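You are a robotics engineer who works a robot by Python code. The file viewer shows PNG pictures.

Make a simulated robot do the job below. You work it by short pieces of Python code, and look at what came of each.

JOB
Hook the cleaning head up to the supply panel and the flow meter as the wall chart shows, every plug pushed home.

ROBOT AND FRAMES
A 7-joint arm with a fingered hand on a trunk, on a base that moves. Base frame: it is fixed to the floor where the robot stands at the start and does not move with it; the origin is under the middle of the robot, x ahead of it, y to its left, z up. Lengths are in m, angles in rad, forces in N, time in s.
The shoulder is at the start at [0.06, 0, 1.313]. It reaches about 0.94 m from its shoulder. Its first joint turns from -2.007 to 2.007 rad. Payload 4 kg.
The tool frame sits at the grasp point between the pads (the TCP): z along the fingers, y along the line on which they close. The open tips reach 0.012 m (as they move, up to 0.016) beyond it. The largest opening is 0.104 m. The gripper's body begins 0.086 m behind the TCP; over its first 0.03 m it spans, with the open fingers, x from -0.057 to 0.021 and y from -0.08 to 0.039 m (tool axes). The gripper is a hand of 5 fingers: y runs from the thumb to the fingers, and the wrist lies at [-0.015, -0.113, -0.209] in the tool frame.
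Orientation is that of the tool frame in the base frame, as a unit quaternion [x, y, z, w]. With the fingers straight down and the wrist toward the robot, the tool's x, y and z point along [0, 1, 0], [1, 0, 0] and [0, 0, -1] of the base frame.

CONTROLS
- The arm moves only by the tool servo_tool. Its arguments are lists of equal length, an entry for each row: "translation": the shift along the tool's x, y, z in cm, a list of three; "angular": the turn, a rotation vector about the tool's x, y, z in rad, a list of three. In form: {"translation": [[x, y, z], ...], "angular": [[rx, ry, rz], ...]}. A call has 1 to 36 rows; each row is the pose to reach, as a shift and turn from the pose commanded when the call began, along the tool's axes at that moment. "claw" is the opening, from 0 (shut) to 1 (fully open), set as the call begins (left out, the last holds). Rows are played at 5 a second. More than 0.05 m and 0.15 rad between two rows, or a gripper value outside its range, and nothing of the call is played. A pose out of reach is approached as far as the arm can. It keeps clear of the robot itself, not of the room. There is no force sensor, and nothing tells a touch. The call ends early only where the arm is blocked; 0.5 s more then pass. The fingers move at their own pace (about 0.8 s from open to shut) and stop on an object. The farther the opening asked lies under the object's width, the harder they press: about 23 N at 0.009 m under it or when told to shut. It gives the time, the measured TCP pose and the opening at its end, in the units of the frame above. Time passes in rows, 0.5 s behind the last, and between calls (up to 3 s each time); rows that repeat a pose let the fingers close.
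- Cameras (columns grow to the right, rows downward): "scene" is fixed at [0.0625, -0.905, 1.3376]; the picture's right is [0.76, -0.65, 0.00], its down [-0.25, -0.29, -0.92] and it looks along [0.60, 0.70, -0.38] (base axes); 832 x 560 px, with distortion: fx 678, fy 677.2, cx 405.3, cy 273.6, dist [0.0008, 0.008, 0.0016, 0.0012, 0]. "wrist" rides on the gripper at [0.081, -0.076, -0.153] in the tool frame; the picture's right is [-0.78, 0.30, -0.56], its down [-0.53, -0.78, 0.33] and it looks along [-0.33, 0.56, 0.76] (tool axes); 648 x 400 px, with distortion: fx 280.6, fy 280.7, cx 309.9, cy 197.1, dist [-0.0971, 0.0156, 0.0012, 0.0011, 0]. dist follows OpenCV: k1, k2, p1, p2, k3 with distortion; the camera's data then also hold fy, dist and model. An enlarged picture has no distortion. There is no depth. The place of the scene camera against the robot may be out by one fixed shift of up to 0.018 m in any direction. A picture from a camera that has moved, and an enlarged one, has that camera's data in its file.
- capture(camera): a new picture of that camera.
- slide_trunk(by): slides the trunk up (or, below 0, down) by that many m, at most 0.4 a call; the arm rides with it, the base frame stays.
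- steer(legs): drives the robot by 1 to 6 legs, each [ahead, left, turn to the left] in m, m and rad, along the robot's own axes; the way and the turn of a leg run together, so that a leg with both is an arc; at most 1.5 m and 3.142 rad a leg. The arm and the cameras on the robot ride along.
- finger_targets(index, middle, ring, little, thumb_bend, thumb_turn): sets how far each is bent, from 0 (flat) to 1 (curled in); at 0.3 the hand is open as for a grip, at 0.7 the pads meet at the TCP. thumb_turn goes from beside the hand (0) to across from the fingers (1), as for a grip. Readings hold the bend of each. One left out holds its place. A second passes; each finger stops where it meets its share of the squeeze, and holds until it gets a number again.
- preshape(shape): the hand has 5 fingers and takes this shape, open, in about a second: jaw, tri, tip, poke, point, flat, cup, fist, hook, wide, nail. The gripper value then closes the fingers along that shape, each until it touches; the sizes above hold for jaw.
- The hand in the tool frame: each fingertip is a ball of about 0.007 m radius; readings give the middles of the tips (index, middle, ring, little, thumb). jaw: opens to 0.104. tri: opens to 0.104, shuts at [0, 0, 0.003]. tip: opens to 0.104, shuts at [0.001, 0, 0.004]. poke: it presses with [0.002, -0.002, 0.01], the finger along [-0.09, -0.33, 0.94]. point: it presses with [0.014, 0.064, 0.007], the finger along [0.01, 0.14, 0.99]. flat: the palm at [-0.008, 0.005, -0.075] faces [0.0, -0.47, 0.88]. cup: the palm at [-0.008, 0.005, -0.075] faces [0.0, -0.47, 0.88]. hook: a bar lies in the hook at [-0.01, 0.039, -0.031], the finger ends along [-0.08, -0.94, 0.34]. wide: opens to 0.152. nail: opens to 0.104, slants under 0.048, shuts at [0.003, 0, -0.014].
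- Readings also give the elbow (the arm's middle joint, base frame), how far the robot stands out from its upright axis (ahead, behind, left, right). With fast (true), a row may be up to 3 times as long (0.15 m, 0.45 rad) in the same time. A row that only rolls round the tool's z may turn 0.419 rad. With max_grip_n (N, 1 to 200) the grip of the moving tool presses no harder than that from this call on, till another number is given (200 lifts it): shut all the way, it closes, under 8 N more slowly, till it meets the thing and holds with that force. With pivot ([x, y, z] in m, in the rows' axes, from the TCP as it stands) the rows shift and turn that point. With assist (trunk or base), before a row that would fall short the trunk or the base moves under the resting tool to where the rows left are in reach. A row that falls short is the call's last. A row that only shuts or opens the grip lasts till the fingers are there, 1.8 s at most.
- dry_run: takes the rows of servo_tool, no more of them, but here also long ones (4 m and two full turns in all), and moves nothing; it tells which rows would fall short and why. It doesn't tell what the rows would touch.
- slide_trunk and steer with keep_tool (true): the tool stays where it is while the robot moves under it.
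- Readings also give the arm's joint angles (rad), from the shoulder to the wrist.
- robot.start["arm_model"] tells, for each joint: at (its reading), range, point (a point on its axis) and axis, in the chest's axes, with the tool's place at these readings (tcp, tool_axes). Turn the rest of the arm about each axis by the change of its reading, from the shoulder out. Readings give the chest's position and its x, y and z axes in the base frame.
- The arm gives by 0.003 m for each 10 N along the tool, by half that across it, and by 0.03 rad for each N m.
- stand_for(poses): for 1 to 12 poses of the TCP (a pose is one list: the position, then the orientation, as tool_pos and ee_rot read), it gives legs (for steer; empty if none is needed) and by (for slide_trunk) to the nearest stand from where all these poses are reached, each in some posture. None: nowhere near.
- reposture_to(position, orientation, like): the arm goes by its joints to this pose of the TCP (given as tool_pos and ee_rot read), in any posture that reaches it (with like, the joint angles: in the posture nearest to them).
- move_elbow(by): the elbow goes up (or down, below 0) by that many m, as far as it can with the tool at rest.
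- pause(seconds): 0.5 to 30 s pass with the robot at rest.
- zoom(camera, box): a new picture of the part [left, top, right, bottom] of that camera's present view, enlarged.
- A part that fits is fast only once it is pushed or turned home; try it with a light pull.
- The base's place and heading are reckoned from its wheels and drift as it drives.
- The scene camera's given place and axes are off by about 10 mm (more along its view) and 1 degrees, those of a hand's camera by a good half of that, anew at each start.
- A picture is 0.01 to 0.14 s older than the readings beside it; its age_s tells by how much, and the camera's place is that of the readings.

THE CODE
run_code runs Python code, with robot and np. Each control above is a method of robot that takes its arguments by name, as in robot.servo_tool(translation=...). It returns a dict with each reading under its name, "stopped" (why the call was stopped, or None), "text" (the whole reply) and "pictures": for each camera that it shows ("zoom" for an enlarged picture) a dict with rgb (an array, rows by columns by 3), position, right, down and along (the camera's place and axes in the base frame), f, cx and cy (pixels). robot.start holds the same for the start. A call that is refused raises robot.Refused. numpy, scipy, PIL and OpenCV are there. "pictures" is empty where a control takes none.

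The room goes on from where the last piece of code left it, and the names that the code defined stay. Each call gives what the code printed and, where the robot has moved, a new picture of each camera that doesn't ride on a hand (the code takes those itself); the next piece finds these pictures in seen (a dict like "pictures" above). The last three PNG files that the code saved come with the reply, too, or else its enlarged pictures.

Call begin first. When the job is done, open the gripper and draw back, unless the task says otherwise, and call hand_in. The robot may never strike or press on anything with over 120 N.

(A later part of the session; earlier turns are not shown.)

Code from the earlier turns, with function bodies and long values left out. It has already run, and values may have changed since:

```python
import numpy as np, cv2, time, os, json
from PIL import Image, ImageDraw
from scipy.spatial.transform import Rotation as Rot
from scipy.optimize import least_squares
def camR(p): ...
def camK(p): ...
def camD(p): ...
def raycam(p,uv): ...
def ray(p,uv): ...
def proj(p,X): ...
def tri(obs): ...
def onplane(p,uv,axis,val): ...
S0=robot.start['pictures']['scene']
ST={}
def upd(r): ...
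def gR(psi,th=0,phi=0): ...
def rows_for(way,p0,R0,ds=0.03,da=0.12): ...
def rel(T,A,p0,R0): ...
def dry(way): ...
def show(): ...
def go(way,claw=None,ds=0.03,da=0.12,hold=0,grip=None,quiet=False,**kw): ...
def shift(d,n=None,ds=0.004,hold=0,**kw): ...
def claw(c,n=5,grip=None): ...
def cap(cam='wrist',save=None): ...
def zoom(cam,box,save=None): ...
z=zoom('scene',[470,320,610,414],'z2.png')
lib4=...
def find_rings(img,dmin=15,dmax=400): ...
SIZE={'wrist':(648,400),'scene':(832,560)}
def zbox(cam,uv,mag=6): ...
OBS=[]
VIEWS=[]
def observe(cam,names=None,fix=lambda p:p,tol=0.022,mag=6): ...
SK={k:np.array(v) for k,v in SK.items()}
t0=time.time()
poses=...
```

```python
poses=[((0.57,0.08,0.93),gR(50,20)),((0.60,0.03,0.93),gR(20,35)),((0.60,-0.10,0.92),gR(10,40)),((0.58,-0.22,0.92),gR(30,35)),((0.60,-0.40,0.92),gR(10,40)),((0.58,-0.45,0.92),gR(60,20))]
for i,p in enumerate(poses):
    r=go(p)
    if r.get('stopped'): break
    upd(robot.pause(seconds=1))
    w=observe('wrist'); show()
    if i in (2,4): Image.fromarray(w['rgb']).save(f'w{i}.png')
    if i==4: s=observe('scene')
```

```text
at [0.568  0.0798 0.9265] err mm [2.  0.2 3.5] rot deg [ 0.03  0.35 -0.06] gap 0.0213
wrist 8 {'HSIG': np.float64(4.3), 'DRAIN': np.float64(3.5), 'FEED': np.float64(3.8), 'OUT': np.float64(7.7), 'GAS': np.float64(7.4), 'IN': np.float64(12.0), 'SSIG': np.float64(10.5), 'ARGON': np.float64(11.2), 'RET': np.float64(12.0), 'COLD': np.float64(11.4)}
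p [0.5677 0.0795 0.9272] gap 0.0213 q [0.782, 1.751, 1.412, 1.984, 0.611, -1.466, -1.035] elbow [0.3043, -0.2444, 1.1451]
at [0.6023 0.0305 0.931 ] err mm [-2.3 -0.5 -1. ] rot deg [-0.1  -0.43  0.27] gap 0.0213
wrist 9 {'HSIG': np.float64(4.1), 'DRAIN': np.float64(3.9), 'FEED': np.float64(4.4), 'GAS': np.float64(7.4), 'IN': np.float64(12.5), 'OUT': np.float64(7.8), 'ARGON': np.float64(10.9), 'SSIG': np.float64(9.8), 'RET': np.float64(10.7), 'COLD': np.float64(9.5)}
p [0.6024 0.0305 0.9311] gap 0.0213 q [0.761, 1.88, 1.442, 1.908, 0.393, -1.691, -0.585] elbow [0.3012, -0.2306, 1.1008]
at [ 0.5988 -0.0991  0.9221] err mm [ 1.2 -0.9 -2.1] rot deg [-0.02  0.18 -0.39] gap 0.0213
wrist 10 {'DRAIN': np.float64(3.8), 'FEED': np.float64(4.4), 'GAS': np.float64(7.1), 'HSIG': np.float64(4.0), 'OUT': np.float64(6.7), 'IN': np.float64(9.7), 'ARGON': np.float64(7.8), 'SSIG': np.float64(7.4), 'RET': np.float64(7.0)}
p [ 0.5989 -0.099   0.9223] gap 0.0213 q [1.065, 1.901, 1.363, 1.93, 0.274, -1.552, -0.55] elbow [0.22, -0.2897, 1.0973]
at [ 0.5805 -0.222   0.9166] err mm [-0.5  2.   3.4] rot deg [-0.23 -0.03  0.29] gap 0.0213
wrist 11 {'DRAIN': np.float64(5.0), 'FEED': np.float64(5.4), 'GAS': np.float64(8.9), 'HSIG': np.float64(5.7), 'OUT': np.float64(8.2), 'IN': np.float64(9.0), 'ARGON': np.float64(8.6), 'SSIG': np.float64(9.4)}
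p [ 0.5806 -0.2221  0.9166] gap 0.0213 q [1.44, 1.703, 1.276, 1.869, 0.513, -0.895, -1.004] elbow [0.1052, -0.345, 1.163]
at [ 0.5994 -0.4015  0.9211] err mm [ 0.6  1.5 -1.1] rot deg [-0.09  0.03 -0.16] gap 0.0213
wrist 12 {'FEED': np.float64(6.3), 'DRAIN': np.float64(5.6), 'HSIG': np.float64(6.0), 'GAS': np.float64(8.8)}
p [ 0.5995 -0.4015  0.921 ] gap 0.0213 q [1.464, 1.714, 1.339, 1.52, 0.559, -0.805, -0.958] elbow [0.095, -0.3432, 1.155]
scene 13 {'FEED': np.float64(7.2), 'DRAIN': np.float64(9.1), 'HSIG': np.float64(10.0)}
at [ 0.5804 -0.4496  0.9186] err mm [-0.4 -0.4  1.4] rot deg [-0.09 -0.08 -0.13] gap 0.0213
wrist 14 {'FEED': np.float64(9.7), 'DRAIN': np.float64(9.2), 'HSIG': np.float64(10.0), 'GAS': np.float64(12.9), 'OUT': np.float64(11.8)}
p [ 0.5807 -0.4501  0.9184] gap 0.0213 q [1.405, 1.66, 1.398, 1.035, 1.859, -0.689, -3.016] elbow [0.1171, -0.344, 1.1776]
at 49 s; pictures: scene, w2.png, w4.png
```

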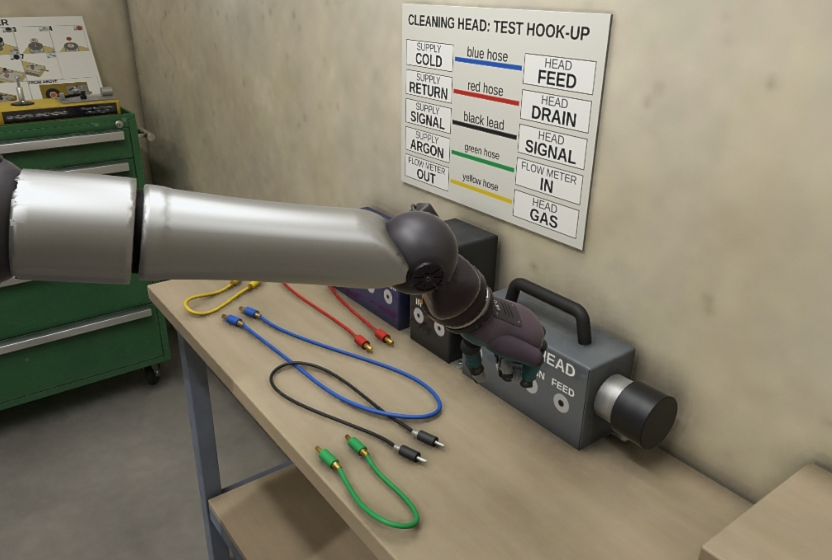

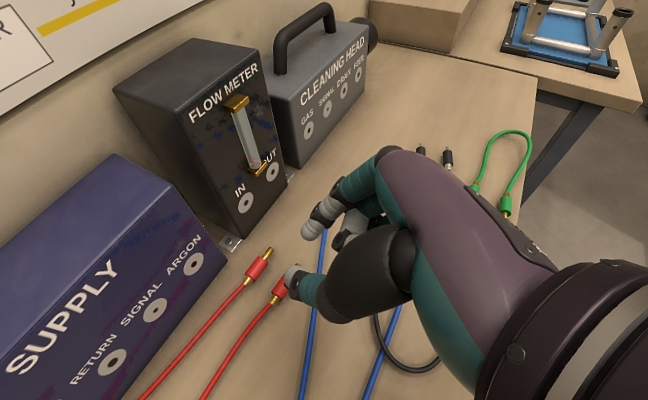

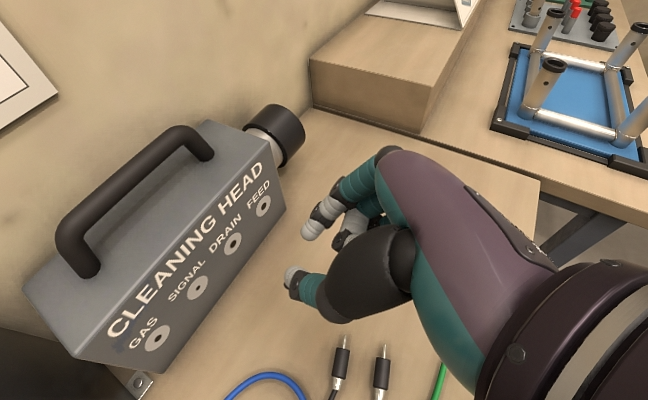

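```python
for v in VIEWS:
    if v['cam']=='wrist':
        print(v['tR'].T@(v['position']-v['tp']), np.degrees(Rot.from_matrix(v['tR'].T@camR(v)).as_rotvec()))
lib5=r'''
CAL={'wrist':np.zeros(6),'scene':np.zeros(6)}
def corr(p,x):
    R=camR(p);U,_,Vt=np.linalg.svd(R);R=U@Vt
    return np.array(p['position'])+R@x[:3], R@Rot.from_rotvec(x[3:6]).as_matrix()
def fix(p):
    if p.get('fixed'): return p
    o,R=corr(p,CAL[p['cam']]);q=dict(p)
    q.update(position=o,right=R[:,0],down=R[:,1],along=R[:,2],fixed=True);return q
def bundle(sp=0.0005,sr=0.0015,so=0.0004,verbose=True):
    names=list(SK);wv=sorted({o['v'] for o in OBS if o['cam']=='wrist'})
    x0=np.r_[CAL['wrist'],CAL['scene'],np.concatenate([SK[n] for n in names]),np.zeros(6*len(wv))]
    nb=12+3*len(names)
    def f(x,raw=False):
        P={n:x[12+3*i:15+3*i] for i,n in enumerate(names)};C={}
        for i in {o['v'] for o in OBS}:
            v=VIEWS[i]
            if v['cam']=='scene': C[i]=corr(v,x[6:12])
            else:
                o,R=corr(v,x[:6]);e=x[nb+6*wv.index(i):][:6];dR=Rot.from_rotvec(e[3:]).as_matrix()
                C[i]=(v['tp']+e[:3]+dR@(o-v['tp']),dR@R)
        res=[]
        for ob in OBS:
            o,R=C[ob['v']];X=R.T@(P[ob['n']]-o);d=ob['d']
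            res.append((X[:2]/X[2]-d[:2]/d[2])*(X[2] if raw else (1/so if ob['cam']=='wrist' else 2/so)))
        res=np.concatenate(res)
        if raw: return res.reshape(-1,2)
        e=x[nb:].reshape(-1,6)
        return np.r_[res,(e[:,:3]/sp).ravel(),(e[:,3:]/sr).ravel(),x[:3]/0.01,x[3:6]/0.02,x[6:9]/0.02,x[9:12]/0.03]
    s=least_squares(f,x0,x_scale=0.001,loss='soft_l1',f_scale=2)
    x=s.x;CAL['wrist']=x[:6].copy();CAL['scene']=x[6:12].copy()
    cov=np.linalg.inv(s.jac.T@s.jac);sd=np.sqrt(np.diag(cov))
    for i,n in enumerate(names): SK[n]=x[12+3*i:15+3*i].copy()
    if verbose:
        print('wrist',x[:6],sd[:6]);print('scene',x[6:12],sd[6:12])
        for i,n in enumerate(names): print(n,SK[n],sd[12+3*i:15+3*i]*1000)
        rr=f(x,True)*1000;print('rms mm',np.sqrt((rr**2).mean()),'max',np.abs(rr).max())
        for i,v in enumerate(wv): print(v,np.round(x[nb+6*i:][:6]*1000,2))
    return x
'''
open('lib5.py','w').write(lib5); exec(lib5)
x=bundle()
for n in SK:
    print(n,np.round(np.median([o['size']*(camR(VIEWS[o['v']]).T@(SK[n]-fix(VIEWS[o['v']])['position']))[2] for o in OBS if o['n']==n and o['cam']=='wrist'])*1000,2),np.round(np.sqrt(np.median([o['ar'] for o in OBS if o['n']==n])),3))
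```

```text
[ 0.0823 -0.0785 -0.1512] [-38.6745  38.5382 143.5584]
[ 0.0814 -0.0774 -0.1516] [-38.6372  38.412  143.6283]
[ 0.0813 -0.0779 -0.1509] [-38.4514  38.474  143.6851]
[ 0.0832 -0.0758 -0.1516] [-38.6554  38.3882 143.6113]
[ 0.0825 -0.0793 -0.1516] [-38.7085  38.5781 143.587 ]
[ 0.08   -0.0762 -0.1512] [-38.511   38.4362 143.7078]
[ 0.0802 -0.0772 -0.1511] [-38.6472  38.4333 143.6115]
[ 0.0798 -0.0767 -0.152 ] [-38.557   38.4193 143.5759]
[ 0.0791 -0.0773 -0.1511] [-38.4412  38.4751 143.602 ]
[ 0.0791 -0.0758 -0.1504] [-38.66    38.4462 143.6459]
[ 0.0799 -0.0774 -0.1535] [-38.5485  38.4754 143.6423]
[ 0.0802 -0.0779 -0.1515] [-38.5066  38.5795 143.4924]
[ 0.0801 -0.0785 -0.152 ] [-38.3262  38.6639 143.5401]
wrist [ 0.0037 -0.0021 -0.0006  0.0003 -0.0021  0.0102] [0.0006 0.0005 0.0009 0.0011 0.0014 0.001 ]
scene [-0.004  -0.0008  0.001  -0.014  -0.0071 -0.0105] [0.0087 0.0134 0.0038 0.0118 0.0069 0.0145]
FEED [ 0.6971 -0.4645  0.8326] [0.5452 0.3453 0.9045]
DRAIN [ 0.7008 -0.4096  0.8327] [0.5096 0.3079 0.8675]
HSIG [ 0.7046 -0.3547  0.8328] [0.4834 0.298  0.8376]
GAS [ 0.7084 -0.2998  0.8329] [0.4665 0.3044 0.8147]
OUT [ 0.7144 -0.212   0.833 ] [0.4647 0.3282 0.7962]
IN [ 0.7181 -0.1582  0.8331] [0.4768 0.3447 0.7955]
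ARGON [ 0.724  -0.0704  0.8333] [0.5204 0.3684 0.8153]
SSIG [ 0.7276 -0.0157  0.8334] [0.5622 0.3839 0.8413]
RET [0.7313 0.039  0.8336] [0.6158 0.406  0.876 ]
COLD [0.7349 0.0937 0.8337] [0.6818 0.4406 0.9211]
rms mm 0.027069706159281975 max 0.07960921680681497
0 [-0.03  0.04 -0.03  0.04  0.11  0.29]
2 [ 0.18  0.17  0.06  0.13 -0.23  0.08]
3 [-0.2   0.17  0.21 -0.77 -0.1  -0.34]
4 [-0.17 -0.91  0.01 -0.61  0.13 -0.46]
5 [ 0.05 -0.3   0.39  0.38 -0.82 -0.56]
6 [-0.47 -0.13 -0.38  0.14  0.86 -0.38]
7 [-0.06  0.58 -0.    0.62  0.06  0.7 ]
8 [ 0.32 -0.15  0.03  0.59 -0.35 -0.17]
9 [ 0.06 -0.8   0.19  0.17 -0.32 -0.05]
10 [-0.3   0.92  0.06 -0.56  0.23  0.54]
11 [ 0.38  0.72 -0.35  0.42  0.13  0.36]
12 [-0.18 -0.16 -0.4  -0.18  0.49 -0.1 ]
14 [ 0.42 -0.13  0.17 -0.35 -0.47 -0.21]
FEED 26.17 0.378
DRAIN 27.09 0.379
HSIG 28.1 0.22
GAS 28.15 0.301
OUT 27.14 0.294
IN 27.7 0.293
ARGON 27.8 0.289
SSIG 27.23 0.209
RET 27.81 0.365
COLD 29.63 0.366
at 49 s; pictures: none, as the robot has not moved
```

```python
go(((0.47,-0.40,0.95),gR(70,0))); show()
r=upd(robot.move_elbow(by=0.2)); show()
go(((0.47,-0.39,0.87),gR(80,0))); show()
upd(robot.pause(seconds=1))
w=observe('wrist',fix=fix); 
for k,X in {'g1':[0.4306,-0.3165,0.79],'g2':[0.4743,-0.3186,0.79],'k2':[0.5572,-0.3623,0.79]}.items(): print(k,proj(fix(w),X))
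Image.fromarray(w['rgb']).save('w.png')
```

```text
at [ 0.4688 -0.401   0.9497] err mm [1.2 1.  0.3] rot deg [ 0.15  0.38 -0.05] gap 0.0213
p [ 0.4688 -0.401   0.9497] gap 0.0213 q [1.665, 1.398, 1.23, 1.627, 1.468, -0.607, -2.719] elbow [0.0292, -0.3432, 1.2766]
p [ 0.4697 -0.4012  0.9499] gap 0.0213 q [1.414, 1.042, 0.731, 1.625, 2.098, -0.19, -2.951] elbow [0.1079, -0.2971, 1.3953]
at [ 0.469  -0.3888  0.8716] err mm [ 1.  -1.2 -1.6] rot deg [-0.07  0.09  0.23] gap 0.0213
p [ 0.469  -0.3888  0.8716] gap 0.0213 q [1.571, 1.414, 0.995, 1.552, 1.67, -0.36, -3.005] elbow [0.0612, -0.3473, 1.2687]
wrist 15 {'FEED': np.float64(1.9), 'DRAIN': np.float64(1.8), 'HSIG': np.float64(1.7), 'GAS': np.float64(1.6)}
g1 [159.2705 293.4884]
g2 [182.0211 239.637 ]
k2 [254.8293 176.7627]
at 54 s; pictures: scene, w.png
```

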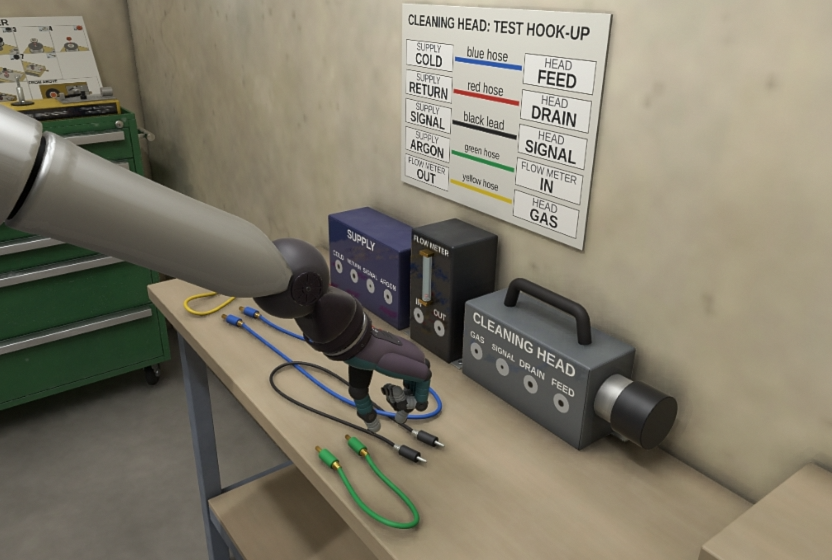

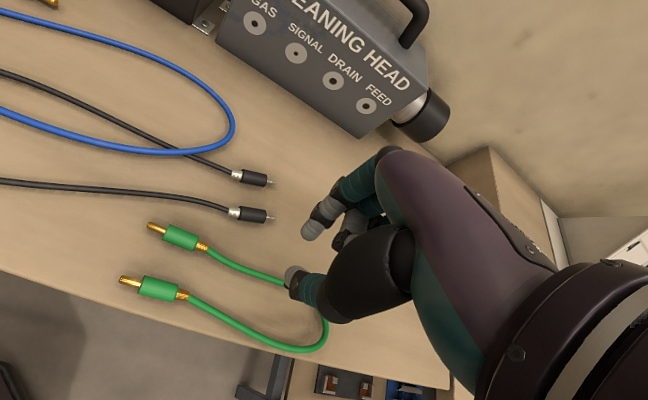

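```python
zg1=zoom('wrist',zbox('wrist',(158,287)),'z1.png')
zk=zoom('wrist',zbox('wrist',(250,196)),'z2.png')
sg=zoom('scene',zbox('scene',(372,450)),'z3.png')
zg2=zoom('wrist',zbox('wrist',(180,238)))
```

```text
at 54 s; pictures: z1.png, z2.png, z3.png
```

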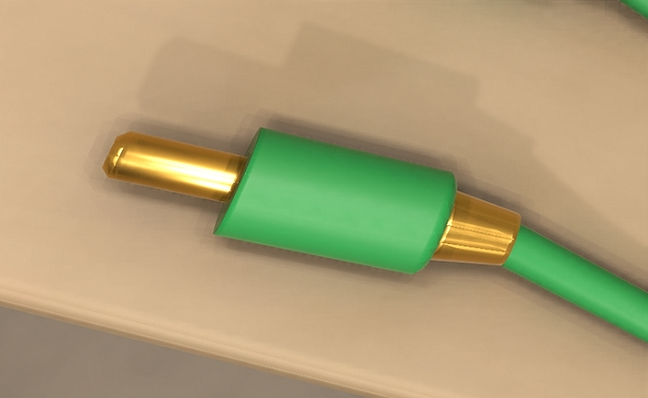

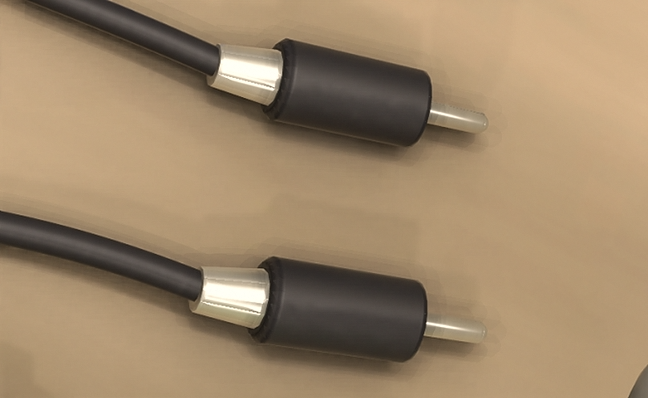

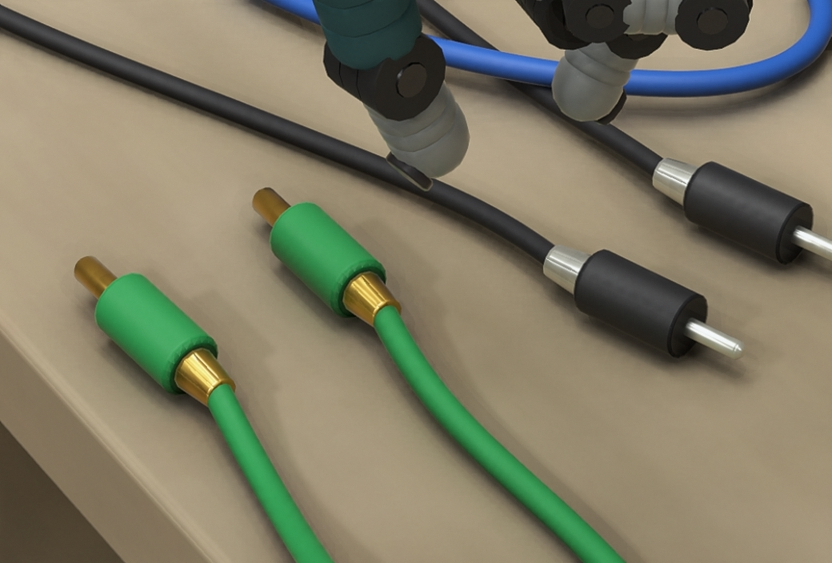

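```python
lib6=r'''
from scipy.ndimage import map_coordinates
def dirv(yaw,pit):
    y,p=np.radians(yaw),np.radians(pit);return np.array([np.cos(y)*np.cos(p),np.sin(y)*np.cos(p),np.sin(p)])
def angs(a): return np.degrees(np.arctan2(a[1],a[0])),np.degrees(np.arcsin(a[2]/np.linalg.norm(a)))
# dims: R,Lb,rp,Lp  (m)
def profile(D):
    R,Lb,rp,Lp=D[:4];b=0.0009;c=min(0.0018,rp*0.7)
    return {'pin':[(0,rp),(Lp-c,rp),(Lp,rp-c*0.8)],'body':[(-Lb,R-b*1.3),(-Lb+b*1.3,R),(-b,R),(0,R-b)],'fer':[(-Lb-0.012,0.004),(-Lb,0.0055)]}
def pproj(p,X):
    if p.get('dist') is not None: return proj(p,X)
    Xc=(X-p['position'])@camR(p);return Xc[:,:2]/Xc[:,2:]*p['f']+[p['cx'],p['cy']]
def surf(p,F,a,s,r,al):
    v=p['position']-F;e1=v-a*(v@a);e1/=np.linalg.norm(e1);e2=np.cross(a,e1)
    return F+np.outer(s,a)+(r*np.cos(al))[:,None]*e1+(r*np.sin(al))[:,None]*e2
def samples(p,F,a,D,parts=('pin','body')):
    pr=profile(D);v=p['position']-F;dp=np.linalg.norm(v-a*(v@a));H={}
    A=np.linspace(0,2*np.pi,90,endpoint=False)
    for k,P in pr.items():
        uv=np.concatenate([pproj(p,surf(p,F,a,np.full(90,s),np.full(90,r),A)) for s,r in P])
        H[k]=cv2.convexHull(uv.astype(np.float32))
    order=['pin','body','fer'] if v@a>0 else (['fer','body','pin'] if v@a<-D[1] else ['body','pin','fer'])
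    out=[]
    for k in parts:
        P=pr[k];cand=[]
        for i in range(len(P)-1):
            if abs(P[i][1]-P[i+1][1])<1e-6 or k=='fer':
                n=int(abs(P[i+1][0]-P[i][0])/0.0007)
                for t in np.linspace(0.04,0.96,n):
                    for sg in (1,-1): cand.append((i,t,sg*np.arccos(P[i][1]/dp)))
        for i in range(len(P)):
            if k=='pin' and i==0: continue
            n=int(2*np.pi*P[i][1]/0.0007)
            for al in np.linspace(0,2*np.pi,n,endpoint=False): cand.append((min(i,len(P)-2),float(i==len(P)-1),al))
        c=np.array(cand);uv=pproj(p,pts3(p,F,a,D,k,c))
        h=H[k][:,0,:].astype(float);E=np.roll(h,-1,0)-h;L=np.linalg.norm(E,axis=1);ok=L>1e-3;h=h[ok];N=np.c_[E[ok,1],-E[ok,0]]/L[ok,None]
        if ((h-h.mean(0))*N).sum()<0:N=-N
        sd=((uv[:,None,:]-h[None])*N[None]).sum(2);j=sd.argmax(1);keep=sd.max(1)>-0.25
        for o in order[:order.index(k)]:
            keep&=np.array([cv2.pointPolygonTest(H[o],(float(u),float(w)),True)<-3 for u,w in uv])
        out.append((k,c[keep],uv[keep],N[j][keep]))
    return out,H
def pts3(p,F,a,D,k,c):
    P=np.array(profile(D)[k]);i=c[:,0].astype(int);sr=P[i]+(P[i+1]-P[i])*c[:,1:2]
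    return surf(p,F,a,sr[:,0],sr[:,1],c[:,2])
def lab(p):
    if 'lab' not in p:
        L=cv2.cvtColor(p['rgb'].astype(np.float32)/255,cv2.COLOR_RGB2Lab)
        p['lab']=cv2.GaussianBlur(L*np.float32([0.6,1.2,1.2]),(0,0),0.9)
    return p['lab']
def edges(p,uv,N,rad):
    L=lab(p);t=np.arange(-rad-1,rad+1.01,0.5);Tn=np.c_[-N[:,1],N[:,0]];V=0
    for o in (-1.5,0,1.5):
        Q=uv[:,None,:]+N[:,None,:]*t[None,:,None]+o*Tn[:,None,:]
        V=V+np.stack([map_coordinates(L[...,ch],[Q[...,1],Q[...,0]],order=1,mode='nearest') for ch in range(3)],-1)/3
    G=np.linalg.norm(V[:,4:]-V[:,:-4],axis=2)/2;tt=t[2:-2]
    lm=np.zeros_like(G);lm[:,1:-1]=np.where((G[:,1:-1]>=G[:,2:])&(G[:,1:-1]>=G[:,:-2]),G[:,1:-1],0)
    sc=np.minimum(lm,6)*np.exp(-0.5*(tt/(0.8*rad))**2)+0.02*lm;j=np.clip(sc.argmax(1),1,len(tt)-2);I=np.arange(len(uv))
    g0,g1,g2=G[I,j-1],G[I,j],G[I,j+1];off=0.5*np.clip((g0-g2)/(2*(g0-2*g1+g2)-1e-9),-0.5,0.5)
    w=np.clip((lm[I,j]-0.8)/2.5,0,1);h,W=L.shape[:2]
    w*=(uv[:,0]>3)&(uv[:,0]<W-4)&(uv[:,1]>3)&(uv[:,1]<h-4)
    if p.get('mask') is not None:
        w*=1-p['mask'][np.clip(uv[:,1].astype(int),0,h-1),np.clip(uv[:,0].astype(int),0,W-1)]
    return uv+N*(tt[j]+off)[:,None],w
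def fitplug(views,F,a,D,freeD=False,rads=(14,10,7,5,3,3),prior=None,free_shift=None,verbose=True,parts=('pin','body')):
    """views: fixed pictures. free_shift: sd (m) of an extra shift for each view"""
    F=np.array(F,float);a=np.array(a,float);a/=np.linalg.norm(a);D=np.array(D,float)
    u=np.cross(a,[0,0,1.]);u/=np.linalg.norm(u);w_=np.cross(u,a);a0=a.copy();D0=D.copy();F0=F.copy()
    fs=np.array(free_shift if free_shift is not None else [1e-6]*len(views))
    x=np.zeros(9+3*len(views))
    def un(x):
        b=a0+u*x[3]*0.03+w_*x[4]*0.03
        return F0+x[:3]*1e-3,b/np.linalg.norm(b),D0+x[5:9]*1e-3
    for rad in rads:
        F,a,D=un(x);M=[]
        for i,p in enumerate(views):
            for k,c,uv,N in samples(p,F+x[9+3*i:12+3*i]*1e-3,a,D,parts)[0]:
                if len(c): q,w=edges(p,uv,N,rad);M.append((i,k,c,N,q,w))
        def f(x,raw=False):
            F,a,D=un(x)
            r=[((pproj(views[i],pts3(views[i],F+x[9+3*i:12+3*i]*1e-3,a,D,k,c))-q)*N).sum(1) for i,k,c,N,q,w in M]
            if raw: return r
            s=rad/5
            r=np.concatenate([np.sign(e)*s*np.sqrt(np.log1p((e/s)**2))*m[5] for e,m in zip(r,M)])
            return np.r_[r,x[:3]*0.02,x[3:5]*0.02,x[5:9]*(0.1 if freeD else 1e3),x[9:]*1e-3/np.repeat(fs,3)*3,prior(F,a,D) if prior else []]
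        s=least_squares(f,x,diff_step=None);x=s.x
    F,a,D=un(x);rr=f(x,True)
    sd=np.sqrt(np.diag(np.linalg.inv(s.jac.T@s.jac)))
    if verbose: print('F',F,'yaw,pitch',np.round(angs(a),1),'D',D*1000,'inl',[(m[0],m[1],int(((abs(e)<1)&(m[5]>0.3)).sum()),len(e)) for e,m in zip(rr,M)],'sd',np.round(sd[:5],2),'shifts',np.round(x[9:],2))
    return dict(F=F,a=a,D=D,sh=x[9:].reshape(-1,3)*1e-3,views=views)
def overlay(p,F,a,D,col=(255,0,255)):
    im=np.ascontiguousarray(p['rgb']).copy()
    for k,c,uv,N in samples(p,F,a,D,('pin','body','fer'))[0]:
        for u,v in uv: cv2.circle(im,(int(round(u*8)),int(round(v*8))),7,col,-1,cv2.LINE_AA,3)
    return im
def tile(ims,fn,H=None):
    H=H or max(i.shape[0] for i in ims)
    Image.fromarray(np.concatenate([np.pad(i,((0,H-i.shape[0]),(0,4),(0,0))) for i in ims],1)).save(fn)
def showfit(ft,fn='fit.png'):
    tile([overlay(p,ft['F']+s,ft['a'],ft['D']) for p,s in zip(ft['views'],ft['sh'])],fn)
'''
open('lib6.py','w').write(lib6); exec(lib6)
A,B=fix(zg1),fix(sg)
tip,e=tri([(A,(108,155)),(B,(83,265))]); print(tip,e)
back,e=tri([(A,(512,240)),(B,(221,391))]); print(back,e,np.linalg.norm(tip-back))
C=fix(zk)
tipk,e=tri([(C,(486,332)),(B,(740,351))]); print(tipk,e)
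backk,e=tri([(C,(198,286)),(B,(551,258))]); print(backk,e,np.linalg.norm(tipk-backk))
```

```text
[ 0.4332 -0.2872  0.7863] [0.0001487286014957758, 0.0001487286014957392]
[ 0.4336 -0.3384  0.7851] [0.0004608817950449477, 0.000460881795044812] 0.05118063592423167
[ 0.5246 -0.3968  0.7854] [0.0009055722622066298, 0.0009055722622065196]
[ 0.5136 -0.348   0.7854] [0.0008996114317588257, 0.0008996114317588717] 0.05004381285919832
at 54 s; pictures: none, as the robot has not moved
```

```python
P={'g1':[A],'g2':[fix(zg2)],'k1':[C],'k2':[C]}
ctr={'g1':[0.4334,-0.313,0.786],'g2':[0.477,-0.317,0.786],'k1':[0.519,-0.372,0.786],'k2':[0.557,-0.363,0.786]}
for p in [((0.56,-0.42,0.86),gR(60,0)),((0.50,-0.33,0.86),gR(60,0,-25))]:
    go(p); upd(robot.pause(seconds=1)); show()
    w=observe('wrist',fix=fix)
    for k in ctr:
        uv=proj(fix(w),ctr[k]); print(k,uv)
        P[k].append(fix(zoom('wrist',zbox('wrist',uv))))
tile([p['rgb'] for p in P['g1'][1:]],'a.png');tile([p['rgb'] for p in P['k2'][1:]],'b.png')
a=(tip-back)/np.linalg.norm(tip-back)
ft=fitplug([A],tip-a*0.015,a,[0.007,0.024,0.003,0.015],freeD=True); showfit(ft)
```

```text
at [ 0.5597 -0.4183  0.8589] err mm [ 0.3 -1.7  1.1] rot deg [ 0.07 -0.36 -0.41] gap 0.0213
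p [ 0.5601 -0.4184  0.8591] gap 0.0213 q [1.262, 1.449, 0.897, 1.272, 1.382, -0.429, -2.328] elbow [0.162, -0.3315, 1.2626]
wrist 16 {'FEED': np.float64(1.6), 'DRAIN': np.float64(1.8), 'HSIG': np.float64(2.0), 'GAS': np.float64(2.0)}
g1 [116.4501 491.3556]
g2 [124.188  407.1582]
k1 [208.4548 324.2596]
k2 [194.6404 273.2176]
at [ 0.5003 -0.3283  0.8606] err mm [-0.3 -1.7 -0.6] rot deg [0.01 0.04 0.3 ] gap 0.0213
p [ 0.5005 -0.3277  0.8613] gap 0.0213 q [1.716, 1.854, 1.094, 1.845, -0.086, -0.742, -1.571] elbow [0.0126, -0.3306, 1.1226]
wrist 17 {'FEED': np.float64(1.2), 'DRAIN': np.float64(1.3), 'HSIG': np.float64(1.3), 'GAS': np.float64(1.4), 'OUT': np.float64(1.4), 'IN': np.float64(1.4)}
g1 [257.1507 396.0484]
g2 [244.8231 329.9505]
k1 [283.1379 276.9488]
k2 [264.0585 242.4236]
F [ 0.4352 -0.303   0.772 ] yaw,pitch [90.4  1.9] D [ 7.3453 27.1988  3.1164 16.3381] inl [(0, 'pin', 57, 57), (0, 'body', 115, 125)] sd [ 1.44  0.43 14.92  0.06  0.54] shifts [ 0. -0. -0.]
at 59 s; pictures: scene, a.png, b.png, fit.png
```

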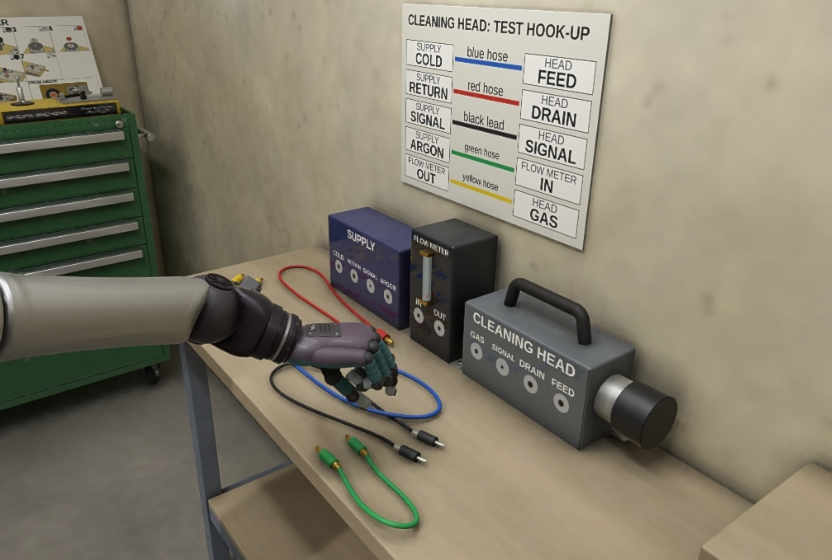

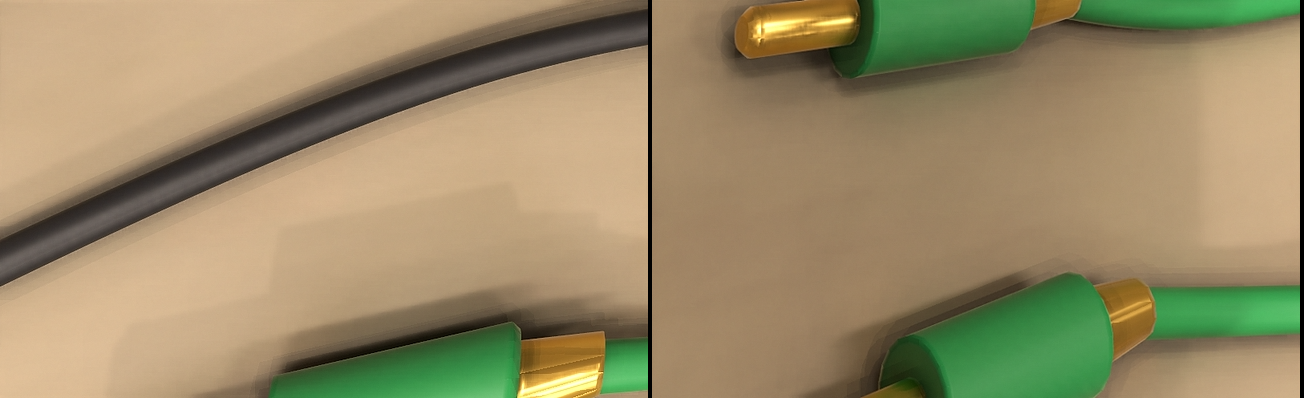

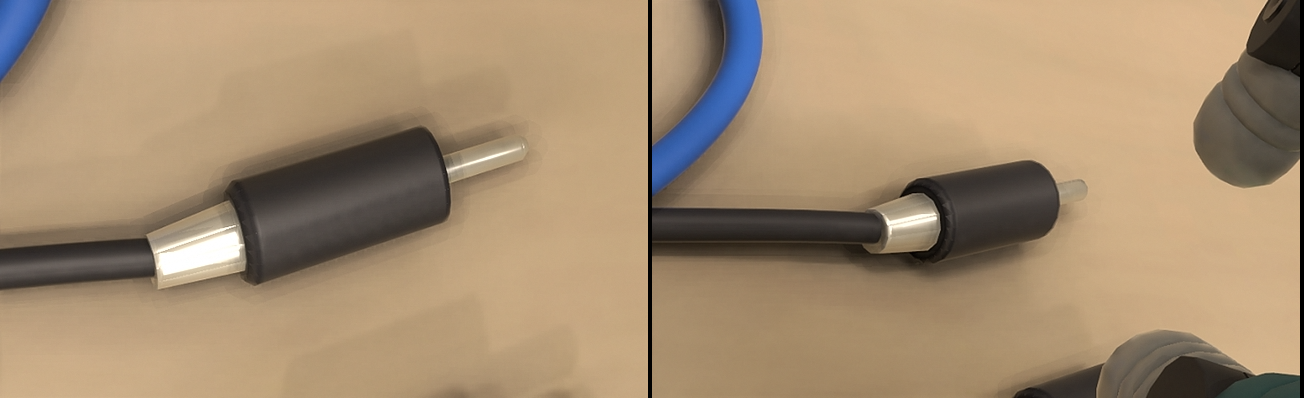

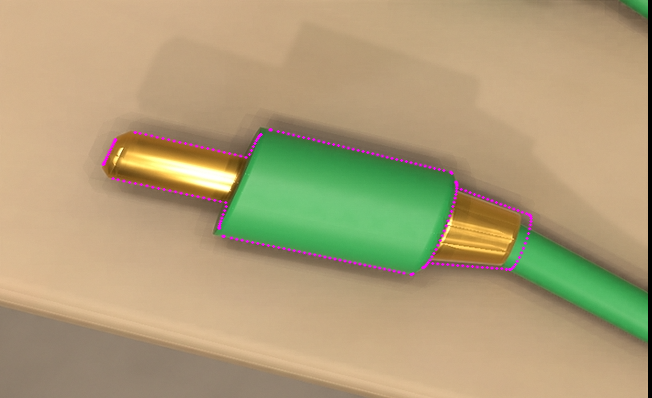

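```python
lib6=lib6.replace("'body':[(-Lb,R-b*1.3),(-Lb+b*1.3,R),(-b,R),(0,R-b)],'fer':[(-Lb-0.012,0.004),(-Lb,0.0055)]","'body':[(-Lb,R-b*1.3),(-Lb+b*1.3,R),(-b/2,R),(0,R-b/2)],'fer':[(-Lb-0.010,0.0036),(-Lb,0.005)]")
open('lib6.py','w').write(lib6); exec(lib6)
V=P['k2']
t,e=tri([(V[0],(487,122)),(V[1],(528,147)),(V[2],(434,187))]);print(t,e)
b,e=tri([(V[0],(214,66)),(V[1],(153,262)),(V[2],(226,230))]);print(b,e,np.linalg.norm(t-b))
a=(t-b)/np.linalg.norm(t-b)
fk=fitplug(V,t-a*0.016,a,[0.0075,0.027,0.002,0.016],freeD=True,free_shift=[0.0005]*3); showfit(fk)
V=[P['g2'][0],P['g2'][2]]
tile([p['rgb'] for p in V],'a.png')
```

```text
[ 0.5616 -0.3884  0.7867] [0.0018809470284278655, 0.0012954406758221005, 0.0013528023711527812]
[ 0.5502 -0.3406  0.786 ] [0.001672156196802872, 0.0011018600384410618, 0.0010928865481424686] 0.049180833051753615
F [ 0.5582 -0.3742  0.7867] yaw,pitch [-76.5  -0.5] D [ 6.7619 26.2568  1.9565 13.7328] inl [(0, 'pin', 25, 33), (0, 'body', 102, 119), (1, 'pin', 25, 35), (1, 'body', 74, 117), (2, 'pin', 15, 23), (2, 'body', 112, 124)] sd [0.18 0.22 0.32 0.05 0.15] shifts [ 1.25  0.11  0.79 -0.28 -0.14 -0.01 -0.97  0.03 -0.78]
at 59 s; pictures: fit.png, a.png
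```

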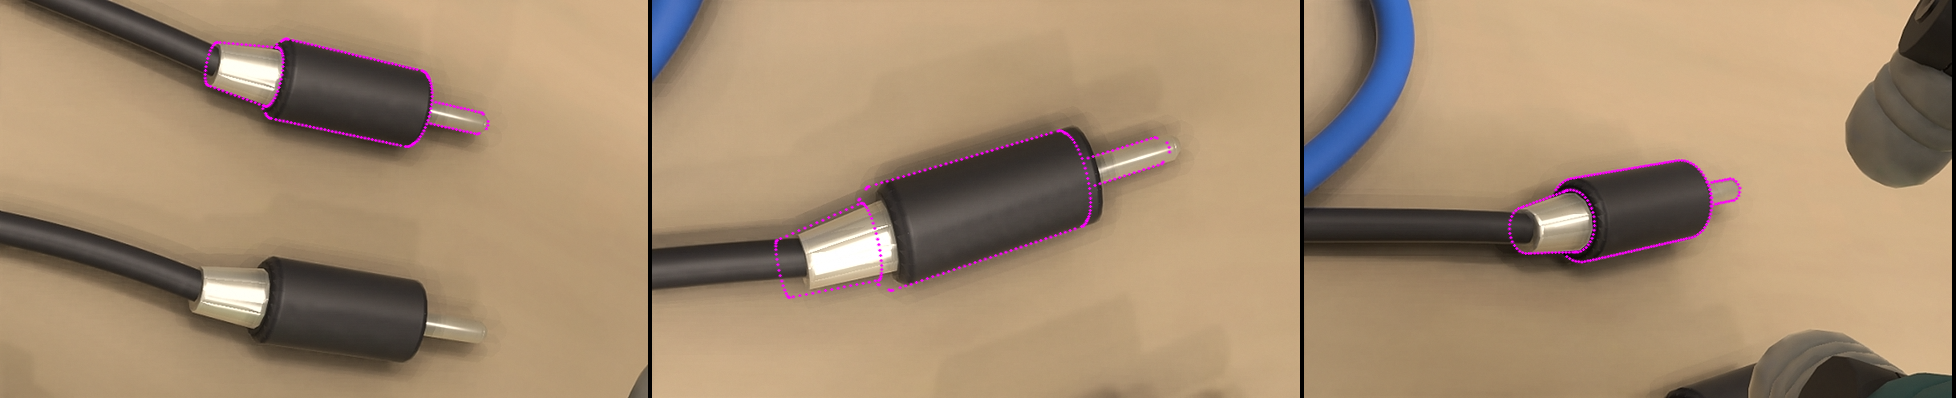

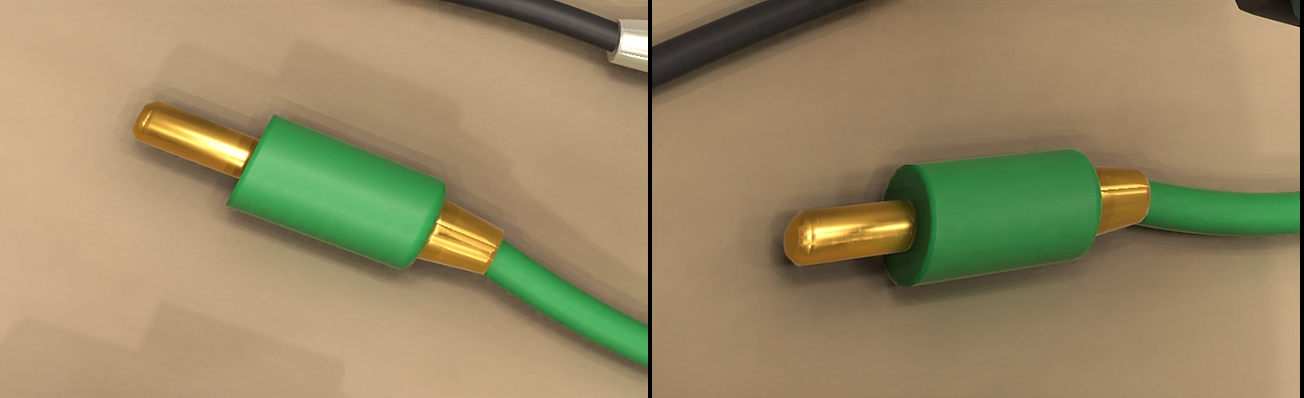

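```python
DG=[0.007,0.026,0.003,0.0155];DK=[0.007,0.026,0.002,0.0145]
def init_from(p,tipuv,backuv,D,z=0.786):
    t=onplane(p,tipuv,2,z);b=onplane(p,backuv,2,z);a=(t-b)/np.linalg.norm(t-b)
    return (t+b)/2+a*((D[1]+0.010-D[3])/2),a
def addlm(name,p,vid,X):
    d=camR(p).T@(X-p['position']);d/=np.linalg.norm(d)
    OBS.append(dict(v=vid,cam=p['cam'],n=name,d=d,size=0,ar=0))
    SK.setdefault(name,np.array(X))
sk2=fix(zoom('scene',zbox('scene',(400,440))))
items=[('k2',P['k2'][0],15,(487,122),(214,66),DK),('k2',P['k2'][1],16,(528,147),(153,262),DK),('k2',P['k2'][2],17,(434,187),(226,230),DK),
('g2',P['g2'][0],15,(136,118),(495,257),DG),('g2',P['g2'][2],17,(137,240),(490,192),DG),('g1',A,15,(108,155),(512,240),DG),('k1',C,15,(486,332),(198,286),DK),
('g1',B,1,(83,265),(221,391),DG),('g2',B,1,(260,196),(388,316),DG),('k1',B,1,(740,351),(551,258),DK)]
ims=[];FT=[]
for n,p,vid,t,b,D in items:
    F,a=init_from(p,t,b,D)
    ft=fitplug([p],F,a,D,freeD=True,prior=lambda F,a,D:[(F[2]-0.786)*3e3,a[2]*300],rads=(10,7,5,3,3));FT.append(ft)
    ims.append(overlay(p,ft['F'],ft['a'],ft['D']))
tile(ims[:3],'a.png');tile(ims[3:6],'b.png');tile(ims[7:],'c.png')
```

```text
F [ 0.5604 -0.3746  0.786 ] yaw,pitch [-76.7   0. ] D [ 6.8205 26.3981  2.0108 13.7756] inl [(0, 'pin', 26, 35), (0, 'body', 109, 121)] sd [0.21 0.12 0.33 0.12 0.11] shifts [-0. -0. -0.]
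F [ 0.5583 -0.3762  0.786 ] yaw,pitch [-76.5   0. ] D [ 6.7812 26.1316  1.9645 13.1364] inl [(0, 'pin', 27, 33), (0, 'body', 113, 117)] sd [0.04 0.1  0.33 0.05 0.11] shifts [ 0.  0. -0.]
F [ 0.5571 -0.3741  0.786 ] yaw,pitch [-76.6  -0. ] D [ 6.8056 25.96    1.9116 13.6436] inl [(0, 'pin', 15, 23), (0, 'body', 96, 124)] sd [0.25 0.34 0.33 0.11 0.11] shifts [-0.  0. -0.]
F [ 0.4772 -0.3048  0.786 ] yaw,pitch [86.3 -0. ] D [ 6.9206 25.9402  2.9242 15.0586] inl [(0, 'pin', 47, 47), (0, 'body', 127, 127)] sd [0.09 0.03 0.33 0.05 0.11] shifts [ 0.  0. -0.]
F [ 0.4748 -0.3048  0.786 ] yaw,pitch [86.3 -0. ] D [ 6.8572 26.1458  2.9191 15.0427] inl [(0, 'pin', 47, 48), (0, 'body', 122, 127)] sd [0.09 0.22 0.33 0.05 0.11] shifts [-0.  0. -0.]
F [ 0.4338 -0.3026  0.786 ] yaw,pitch [90.2  0. ] D [ 6.9281 25.8168  2.9514 15.3459] inl [(0, 'pin', 49, 49), (0, 'body', 110, 125)] sd [0.03 0.05 0.33 0.04 0.11] shifts [0. 0. 0.]
F [ 0.522  -0.3833  0.786 ] yaw,pitch [-77.   0.] D [ 6.8565 26.3451  1.9995 13.7519] inl [(0, 'pin', 17, 33), (0, 'body', 109, 121)] sd [0.16 0.13 0.33 0.11 0.11] shifts [-0. -0. -0.]
F [ 0.4328 -0.3021  0.786 ] yaw,pitch [88.9  0. ] D [ 6.8904 27.1291  2.7396 16.1044] inl [(0, 'pin', 35, 35), (0, 'body', 135, 135)] sd [0.23 0.37 0.33 0.1  0.11] shifts [-0.  0. -0.]
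F [ 0.4756 -0.3056  0.786 ] yaw,pitch [86.4 -0. ] D [ 6.8637 26.2305  2.8253 14.7812] inl [(0, 'pin', 33, 33), (0, 'body', 132, 132)] sd [0.25 0.37 0.33 0.1  0.11] shifts [ 0.  0. -0.]
F [ 0.5196 -0.385   0.786 ] yaw,pitch [-78.2  -0. ] D [ 6.9985 26.1461  1.537  13.1242] inl [(0, 'pin', 39, 41), (0, 'body', 95, 135)] sd [0.28 0.33 0.33 0.16 0.11] shifts [-0. -0. -0.]
at 59 s; pictures: a.png, b.png
```

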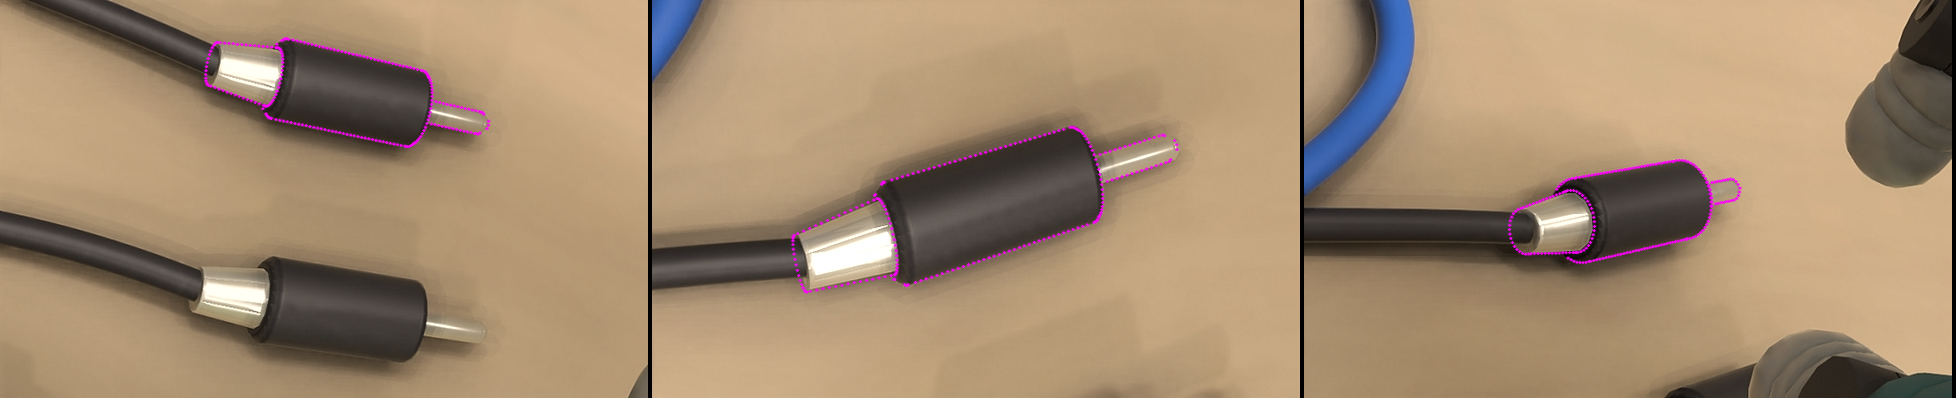

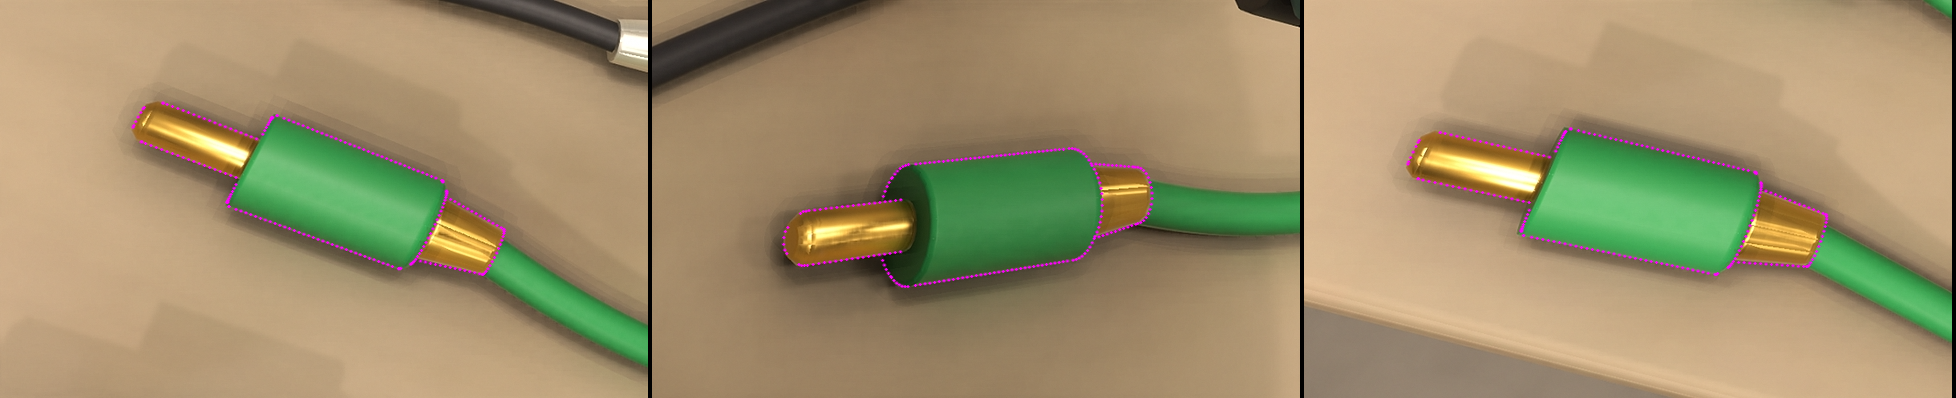

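```python
SOCK=['FEED','DRAIN','HSIG','GAS','OUT','IN','ARGON','SSIG','RET','COLD']
lib4=lib4.replace("(names or SK)","(names or SOCK)").replace("for m in SK}","for m in SOCK}").replace("got[m]=round(ds[m]*1000,1)","got[m]=float(round(ds[m]*1000,1))").replace("OBS=[];VIEWS=[]\n","")
open('lib4.py','w').write(lib4); exec(lib4)
for (n,p,vid,t,b,D),ft in zip(items,FT):
    addlm(n,p,vid,ft['F']-ft['a']*ft['D'][1]/2)
x=bundle(sp=0.0008,sr=0.001,so=0.0003)
```

```text
wrist [ 0.0039 -0.0024 -0.0009 -0.0003 -0.0026  0.0102] [0.0006 0.0005 0.0009 0.0008 0.0011 0.0011]
scene [-0.0041  0.0005  0.0011 -0.0128 -0.0072 -0.0116] [0.0015 0.0018 0.0015 0.0015 0.0013 0.0019]
FEED [ 0.6969 -0.4646  0.8327] [0.5718 0.4588 0.9425]
DRAIN [ 0.7007 -0.4096  0.8328] [0.5574 0.4232 0.9252]
HSIG [ 0.7044 -0.3548  0.8329] [0.5481 0.403  0.9113]
GAS [ 0.7082 -0.2999  0.833 ] [0.5445 0.3971 0.9015]
OUT [ 0.7142 -0.2121  0.8331] [0.5553 0.4136 0.8972]
IN [ 0.7179 -0.1582  0.8332] [0.5714 0.434  0.901 ]
ARGON [ 0.7238 -0.0704  0.8334] [0.6125 0.4745 0.9201]
SSIG [ 0.7274 -0.0156  0.8336] [0.6464 0.5053 0.9403]
RET [0.7311 0.0391 0.8337] [0.689  0.5431 0.9671]
COLD [0.7348 0.0938 0.8339] [0.7402 0.5911 1.0011]
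k2 [ 0.556  -0.3625  0.7852] [0.5397 0.441  0.9443]
g2 [ 0.4751 -0.3183  0.7854] [0.5662 0.4913 0.9714]
g1 [ 0.4325 -0.316   0.7858] [0.5929 0.5231 1.0242]
k1 [ 0.5179 -0.3712  0.7847] [0.5617 0.4742 0.9643]
rms mm 0.023213659006555143 max 0.07165107129004622
0 [-0.01 -0.1  -0.11 -0.1   0.04  0.45]
2 [ 0.28  0.15 -0.06 -0.04 -0.02  0.06]
3 [-0.07  0.11  0.27 -0.65 -0.02 -0.27]
4 [-0.22 -1.12 -0.08 -0.26  0.06 -0.01]
5 [ 0.14 -0.44  0.64  0.41 -0.25 -0.28]
6 [-0.71 -0.17 -0.43  0.28  0.18 -0.32]
7 [-0.24  0.77  0.16  0.14 -0.    0.14]
8 [ 0.16 -0.11  0.11  0.27 -0.07 -0.08]
9 [-0.1  -0.83  0.29 -0.01 -0.05  0.01]
10 [-0.39  0.83 -0.03 -0.94  0.12  0.41]
11 [ 0.37  0.65 -0.52 -0.08  0.07  0.22]
12 [-0.13 -0.4  -0.75 -0.18  0.13  0.05]
14 [ 0.55 -0.27 -0.06 -0.39 -0.03  0.1 ]
15 [-1.18 -0.72 -1.1   0.29  0.37 -0.68]
16 [ 0.61  1.36  0.85  0.51 -0.1   0.05]
17 [ 0.81  0.44  0.75  0.31 -0.39 -0.45]
at 59 s; pictures: none, as the robot has not moved
```

```python
lib7=r'''
def topmap(p,fn=None,z=0.782,x0=0.33,x1=0.85,y0=-0.62,y1=0.42,s=1200):
    p=fix(p);ys=np.arange(y1,y0,-1/s);xs=np.arange(x1,x0,-1/s);Y,X=np.meshgrid(ys,xs)
    uv=proj(p,np.c_[X.ravel(),Y.ravel(),np.full(X.size,z)]).astype(np.float32)
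    im=cv2.remap(p['rgb'],uv[:,0].reshape(X.shape),uv[:,1].reshape(X.shape),cv2.INTER_CUBIC)
    for y in np.arange(-0.6,0.41,0.1):
        u=int((y1-y)*s);cv2.line(im,(u,0),(u,8),(255,255,255),1);cv2.putText(im,'%.1f'%y,(u-12,22),0,0.45,(255,255,255),1)
        for x in np.arange(0.4,0.81,0.1): cv2.drawMarker(im,(u,int((x1-x)*s)),(255,255,255),0,7,1)
    for x in np.arange(0.4,0.81,0.1): cv2.putText(im,'%.1f'%x,(2,int((x1-x)*s)),0,0.45,(255,255,255),1)
    for n in SOCK: cv2.circle(im,(int((y1-SK[n][1])*s),int((x1-SK[n][0])*s)),4,(0,255,255),-1)
    if fn: Image.fromarray(im).save(fn)
    return im
def sc(k='scene'):
    p=dict(seen[k]);p['cam']=k;return p
'''
open('lib7.py','w').write(lib7); exec(lib7)
S0['cam']='scene';topmap(S0,'map.png')
S=fix(S0)
H={'green':[(338,468),(350,490),(370,513),(398,526),(414,524),(416,512),(404,497),(380,474),(366,454)],
'yellow':[(229,285),(213,293),(192,297),(185,305),(193,312),(207,312),(228,302),(247,288)],
'red':[(355,336),(320,311),(290,289),(279,277),(284,268),(297,266),(315,271),(327,283),(345,305),(374,329)],
'black':[(395,446),(375,434),(340,421),(300,405),(277,390),(271,376),(280,365),(297,363),(325,371),(360,394),(412,431)],
'blue':[(243,325),(270,346),(300,369),(330,392),(370,410),(410,416),(435,414),(439,400),(422,382),(380,364),(330,348),(290,333),(261,317)]}
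for k,v in H.items():
    Q=onplane(S,np.array(v,float),2,0.781);print(k,'len',np.linalg.norm(np.diff(Q,axis=0),axis=1).sum())
print('edge',onplane(S,np.array([(148,287),(380,559),(320,247)],float),2,0.778))
PSI=np.degrees(np.arctan2(-(SK['COLD'][0]-SK['FEED'][0]),SK['COLD'][1]-SK['FEED'][1]));NRM=dirv(PSI,0);LAT=dirv(PSI+90,0);print(PSI)
def onpanel(p,uv,off=0):
    o,d=ray(p,uv);return o+d*((SK['IN']-NRM*off-o)@NRM)/(d@NRM)
for n,uv in {'fm top l':(412,228),'fm top r':(451,248),'sup top':(329,215),'head top':(465,300),'head bot':(463,371),'fm bot':(411,342)}.items(): print(n,onpanel(S,uv))
z=fix(zoom('scene',zbox('scene',(428,290)),'z1.png'))
# noise check
E=[];Dd=[]
wv=sorted({o['v'] for o in OBS if o['cam']=='wrist'})
for i,v in enumerate(wv):
    V=VIEWS[v];E.append(x[12+3*len(SK)+6*i:][:3]);Dd.append(V['tp']+V['tR']@np.array([0.0807,-0.0774,-0.1516])-V['position'])
E=np.array(E);Dd=np.array(Dd);print(E.std(0),Dd.std(0),(E*Dd).sum()/(Dd*Dd).sum())
```

```text
green len 0.2829954136123358
yellow len 0.29830126373737803
red len 0.7132851647637821
black len 0.5742960870830712
blue len 0.8836277786348846
edge [[ 0.4577  0.3546  0.778 ]
 [ 0.3877 -0.477   0.778 ]
 [ 0.8425  0.3249  0.778 ]]
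-3.8776125744674417
fm top l [ 0.7192 -0.138   0.9792]
fm top r [ 0.7127 -0.234   0.9759]
sup top [0.7369 0.1231 0.9292]
head top [ 0.7103 -0.2699  0.9051]
head bot [ 0.7101 -0.2729  0.7851]
fm bot [ 0.7192 -0.1392  0.775 ]
[0.0005 0.0006 0.0005] [0.0011 0.0011 0.0008] 0.34358657869099074
at 59 s; pictures: map.png, z1.png
```

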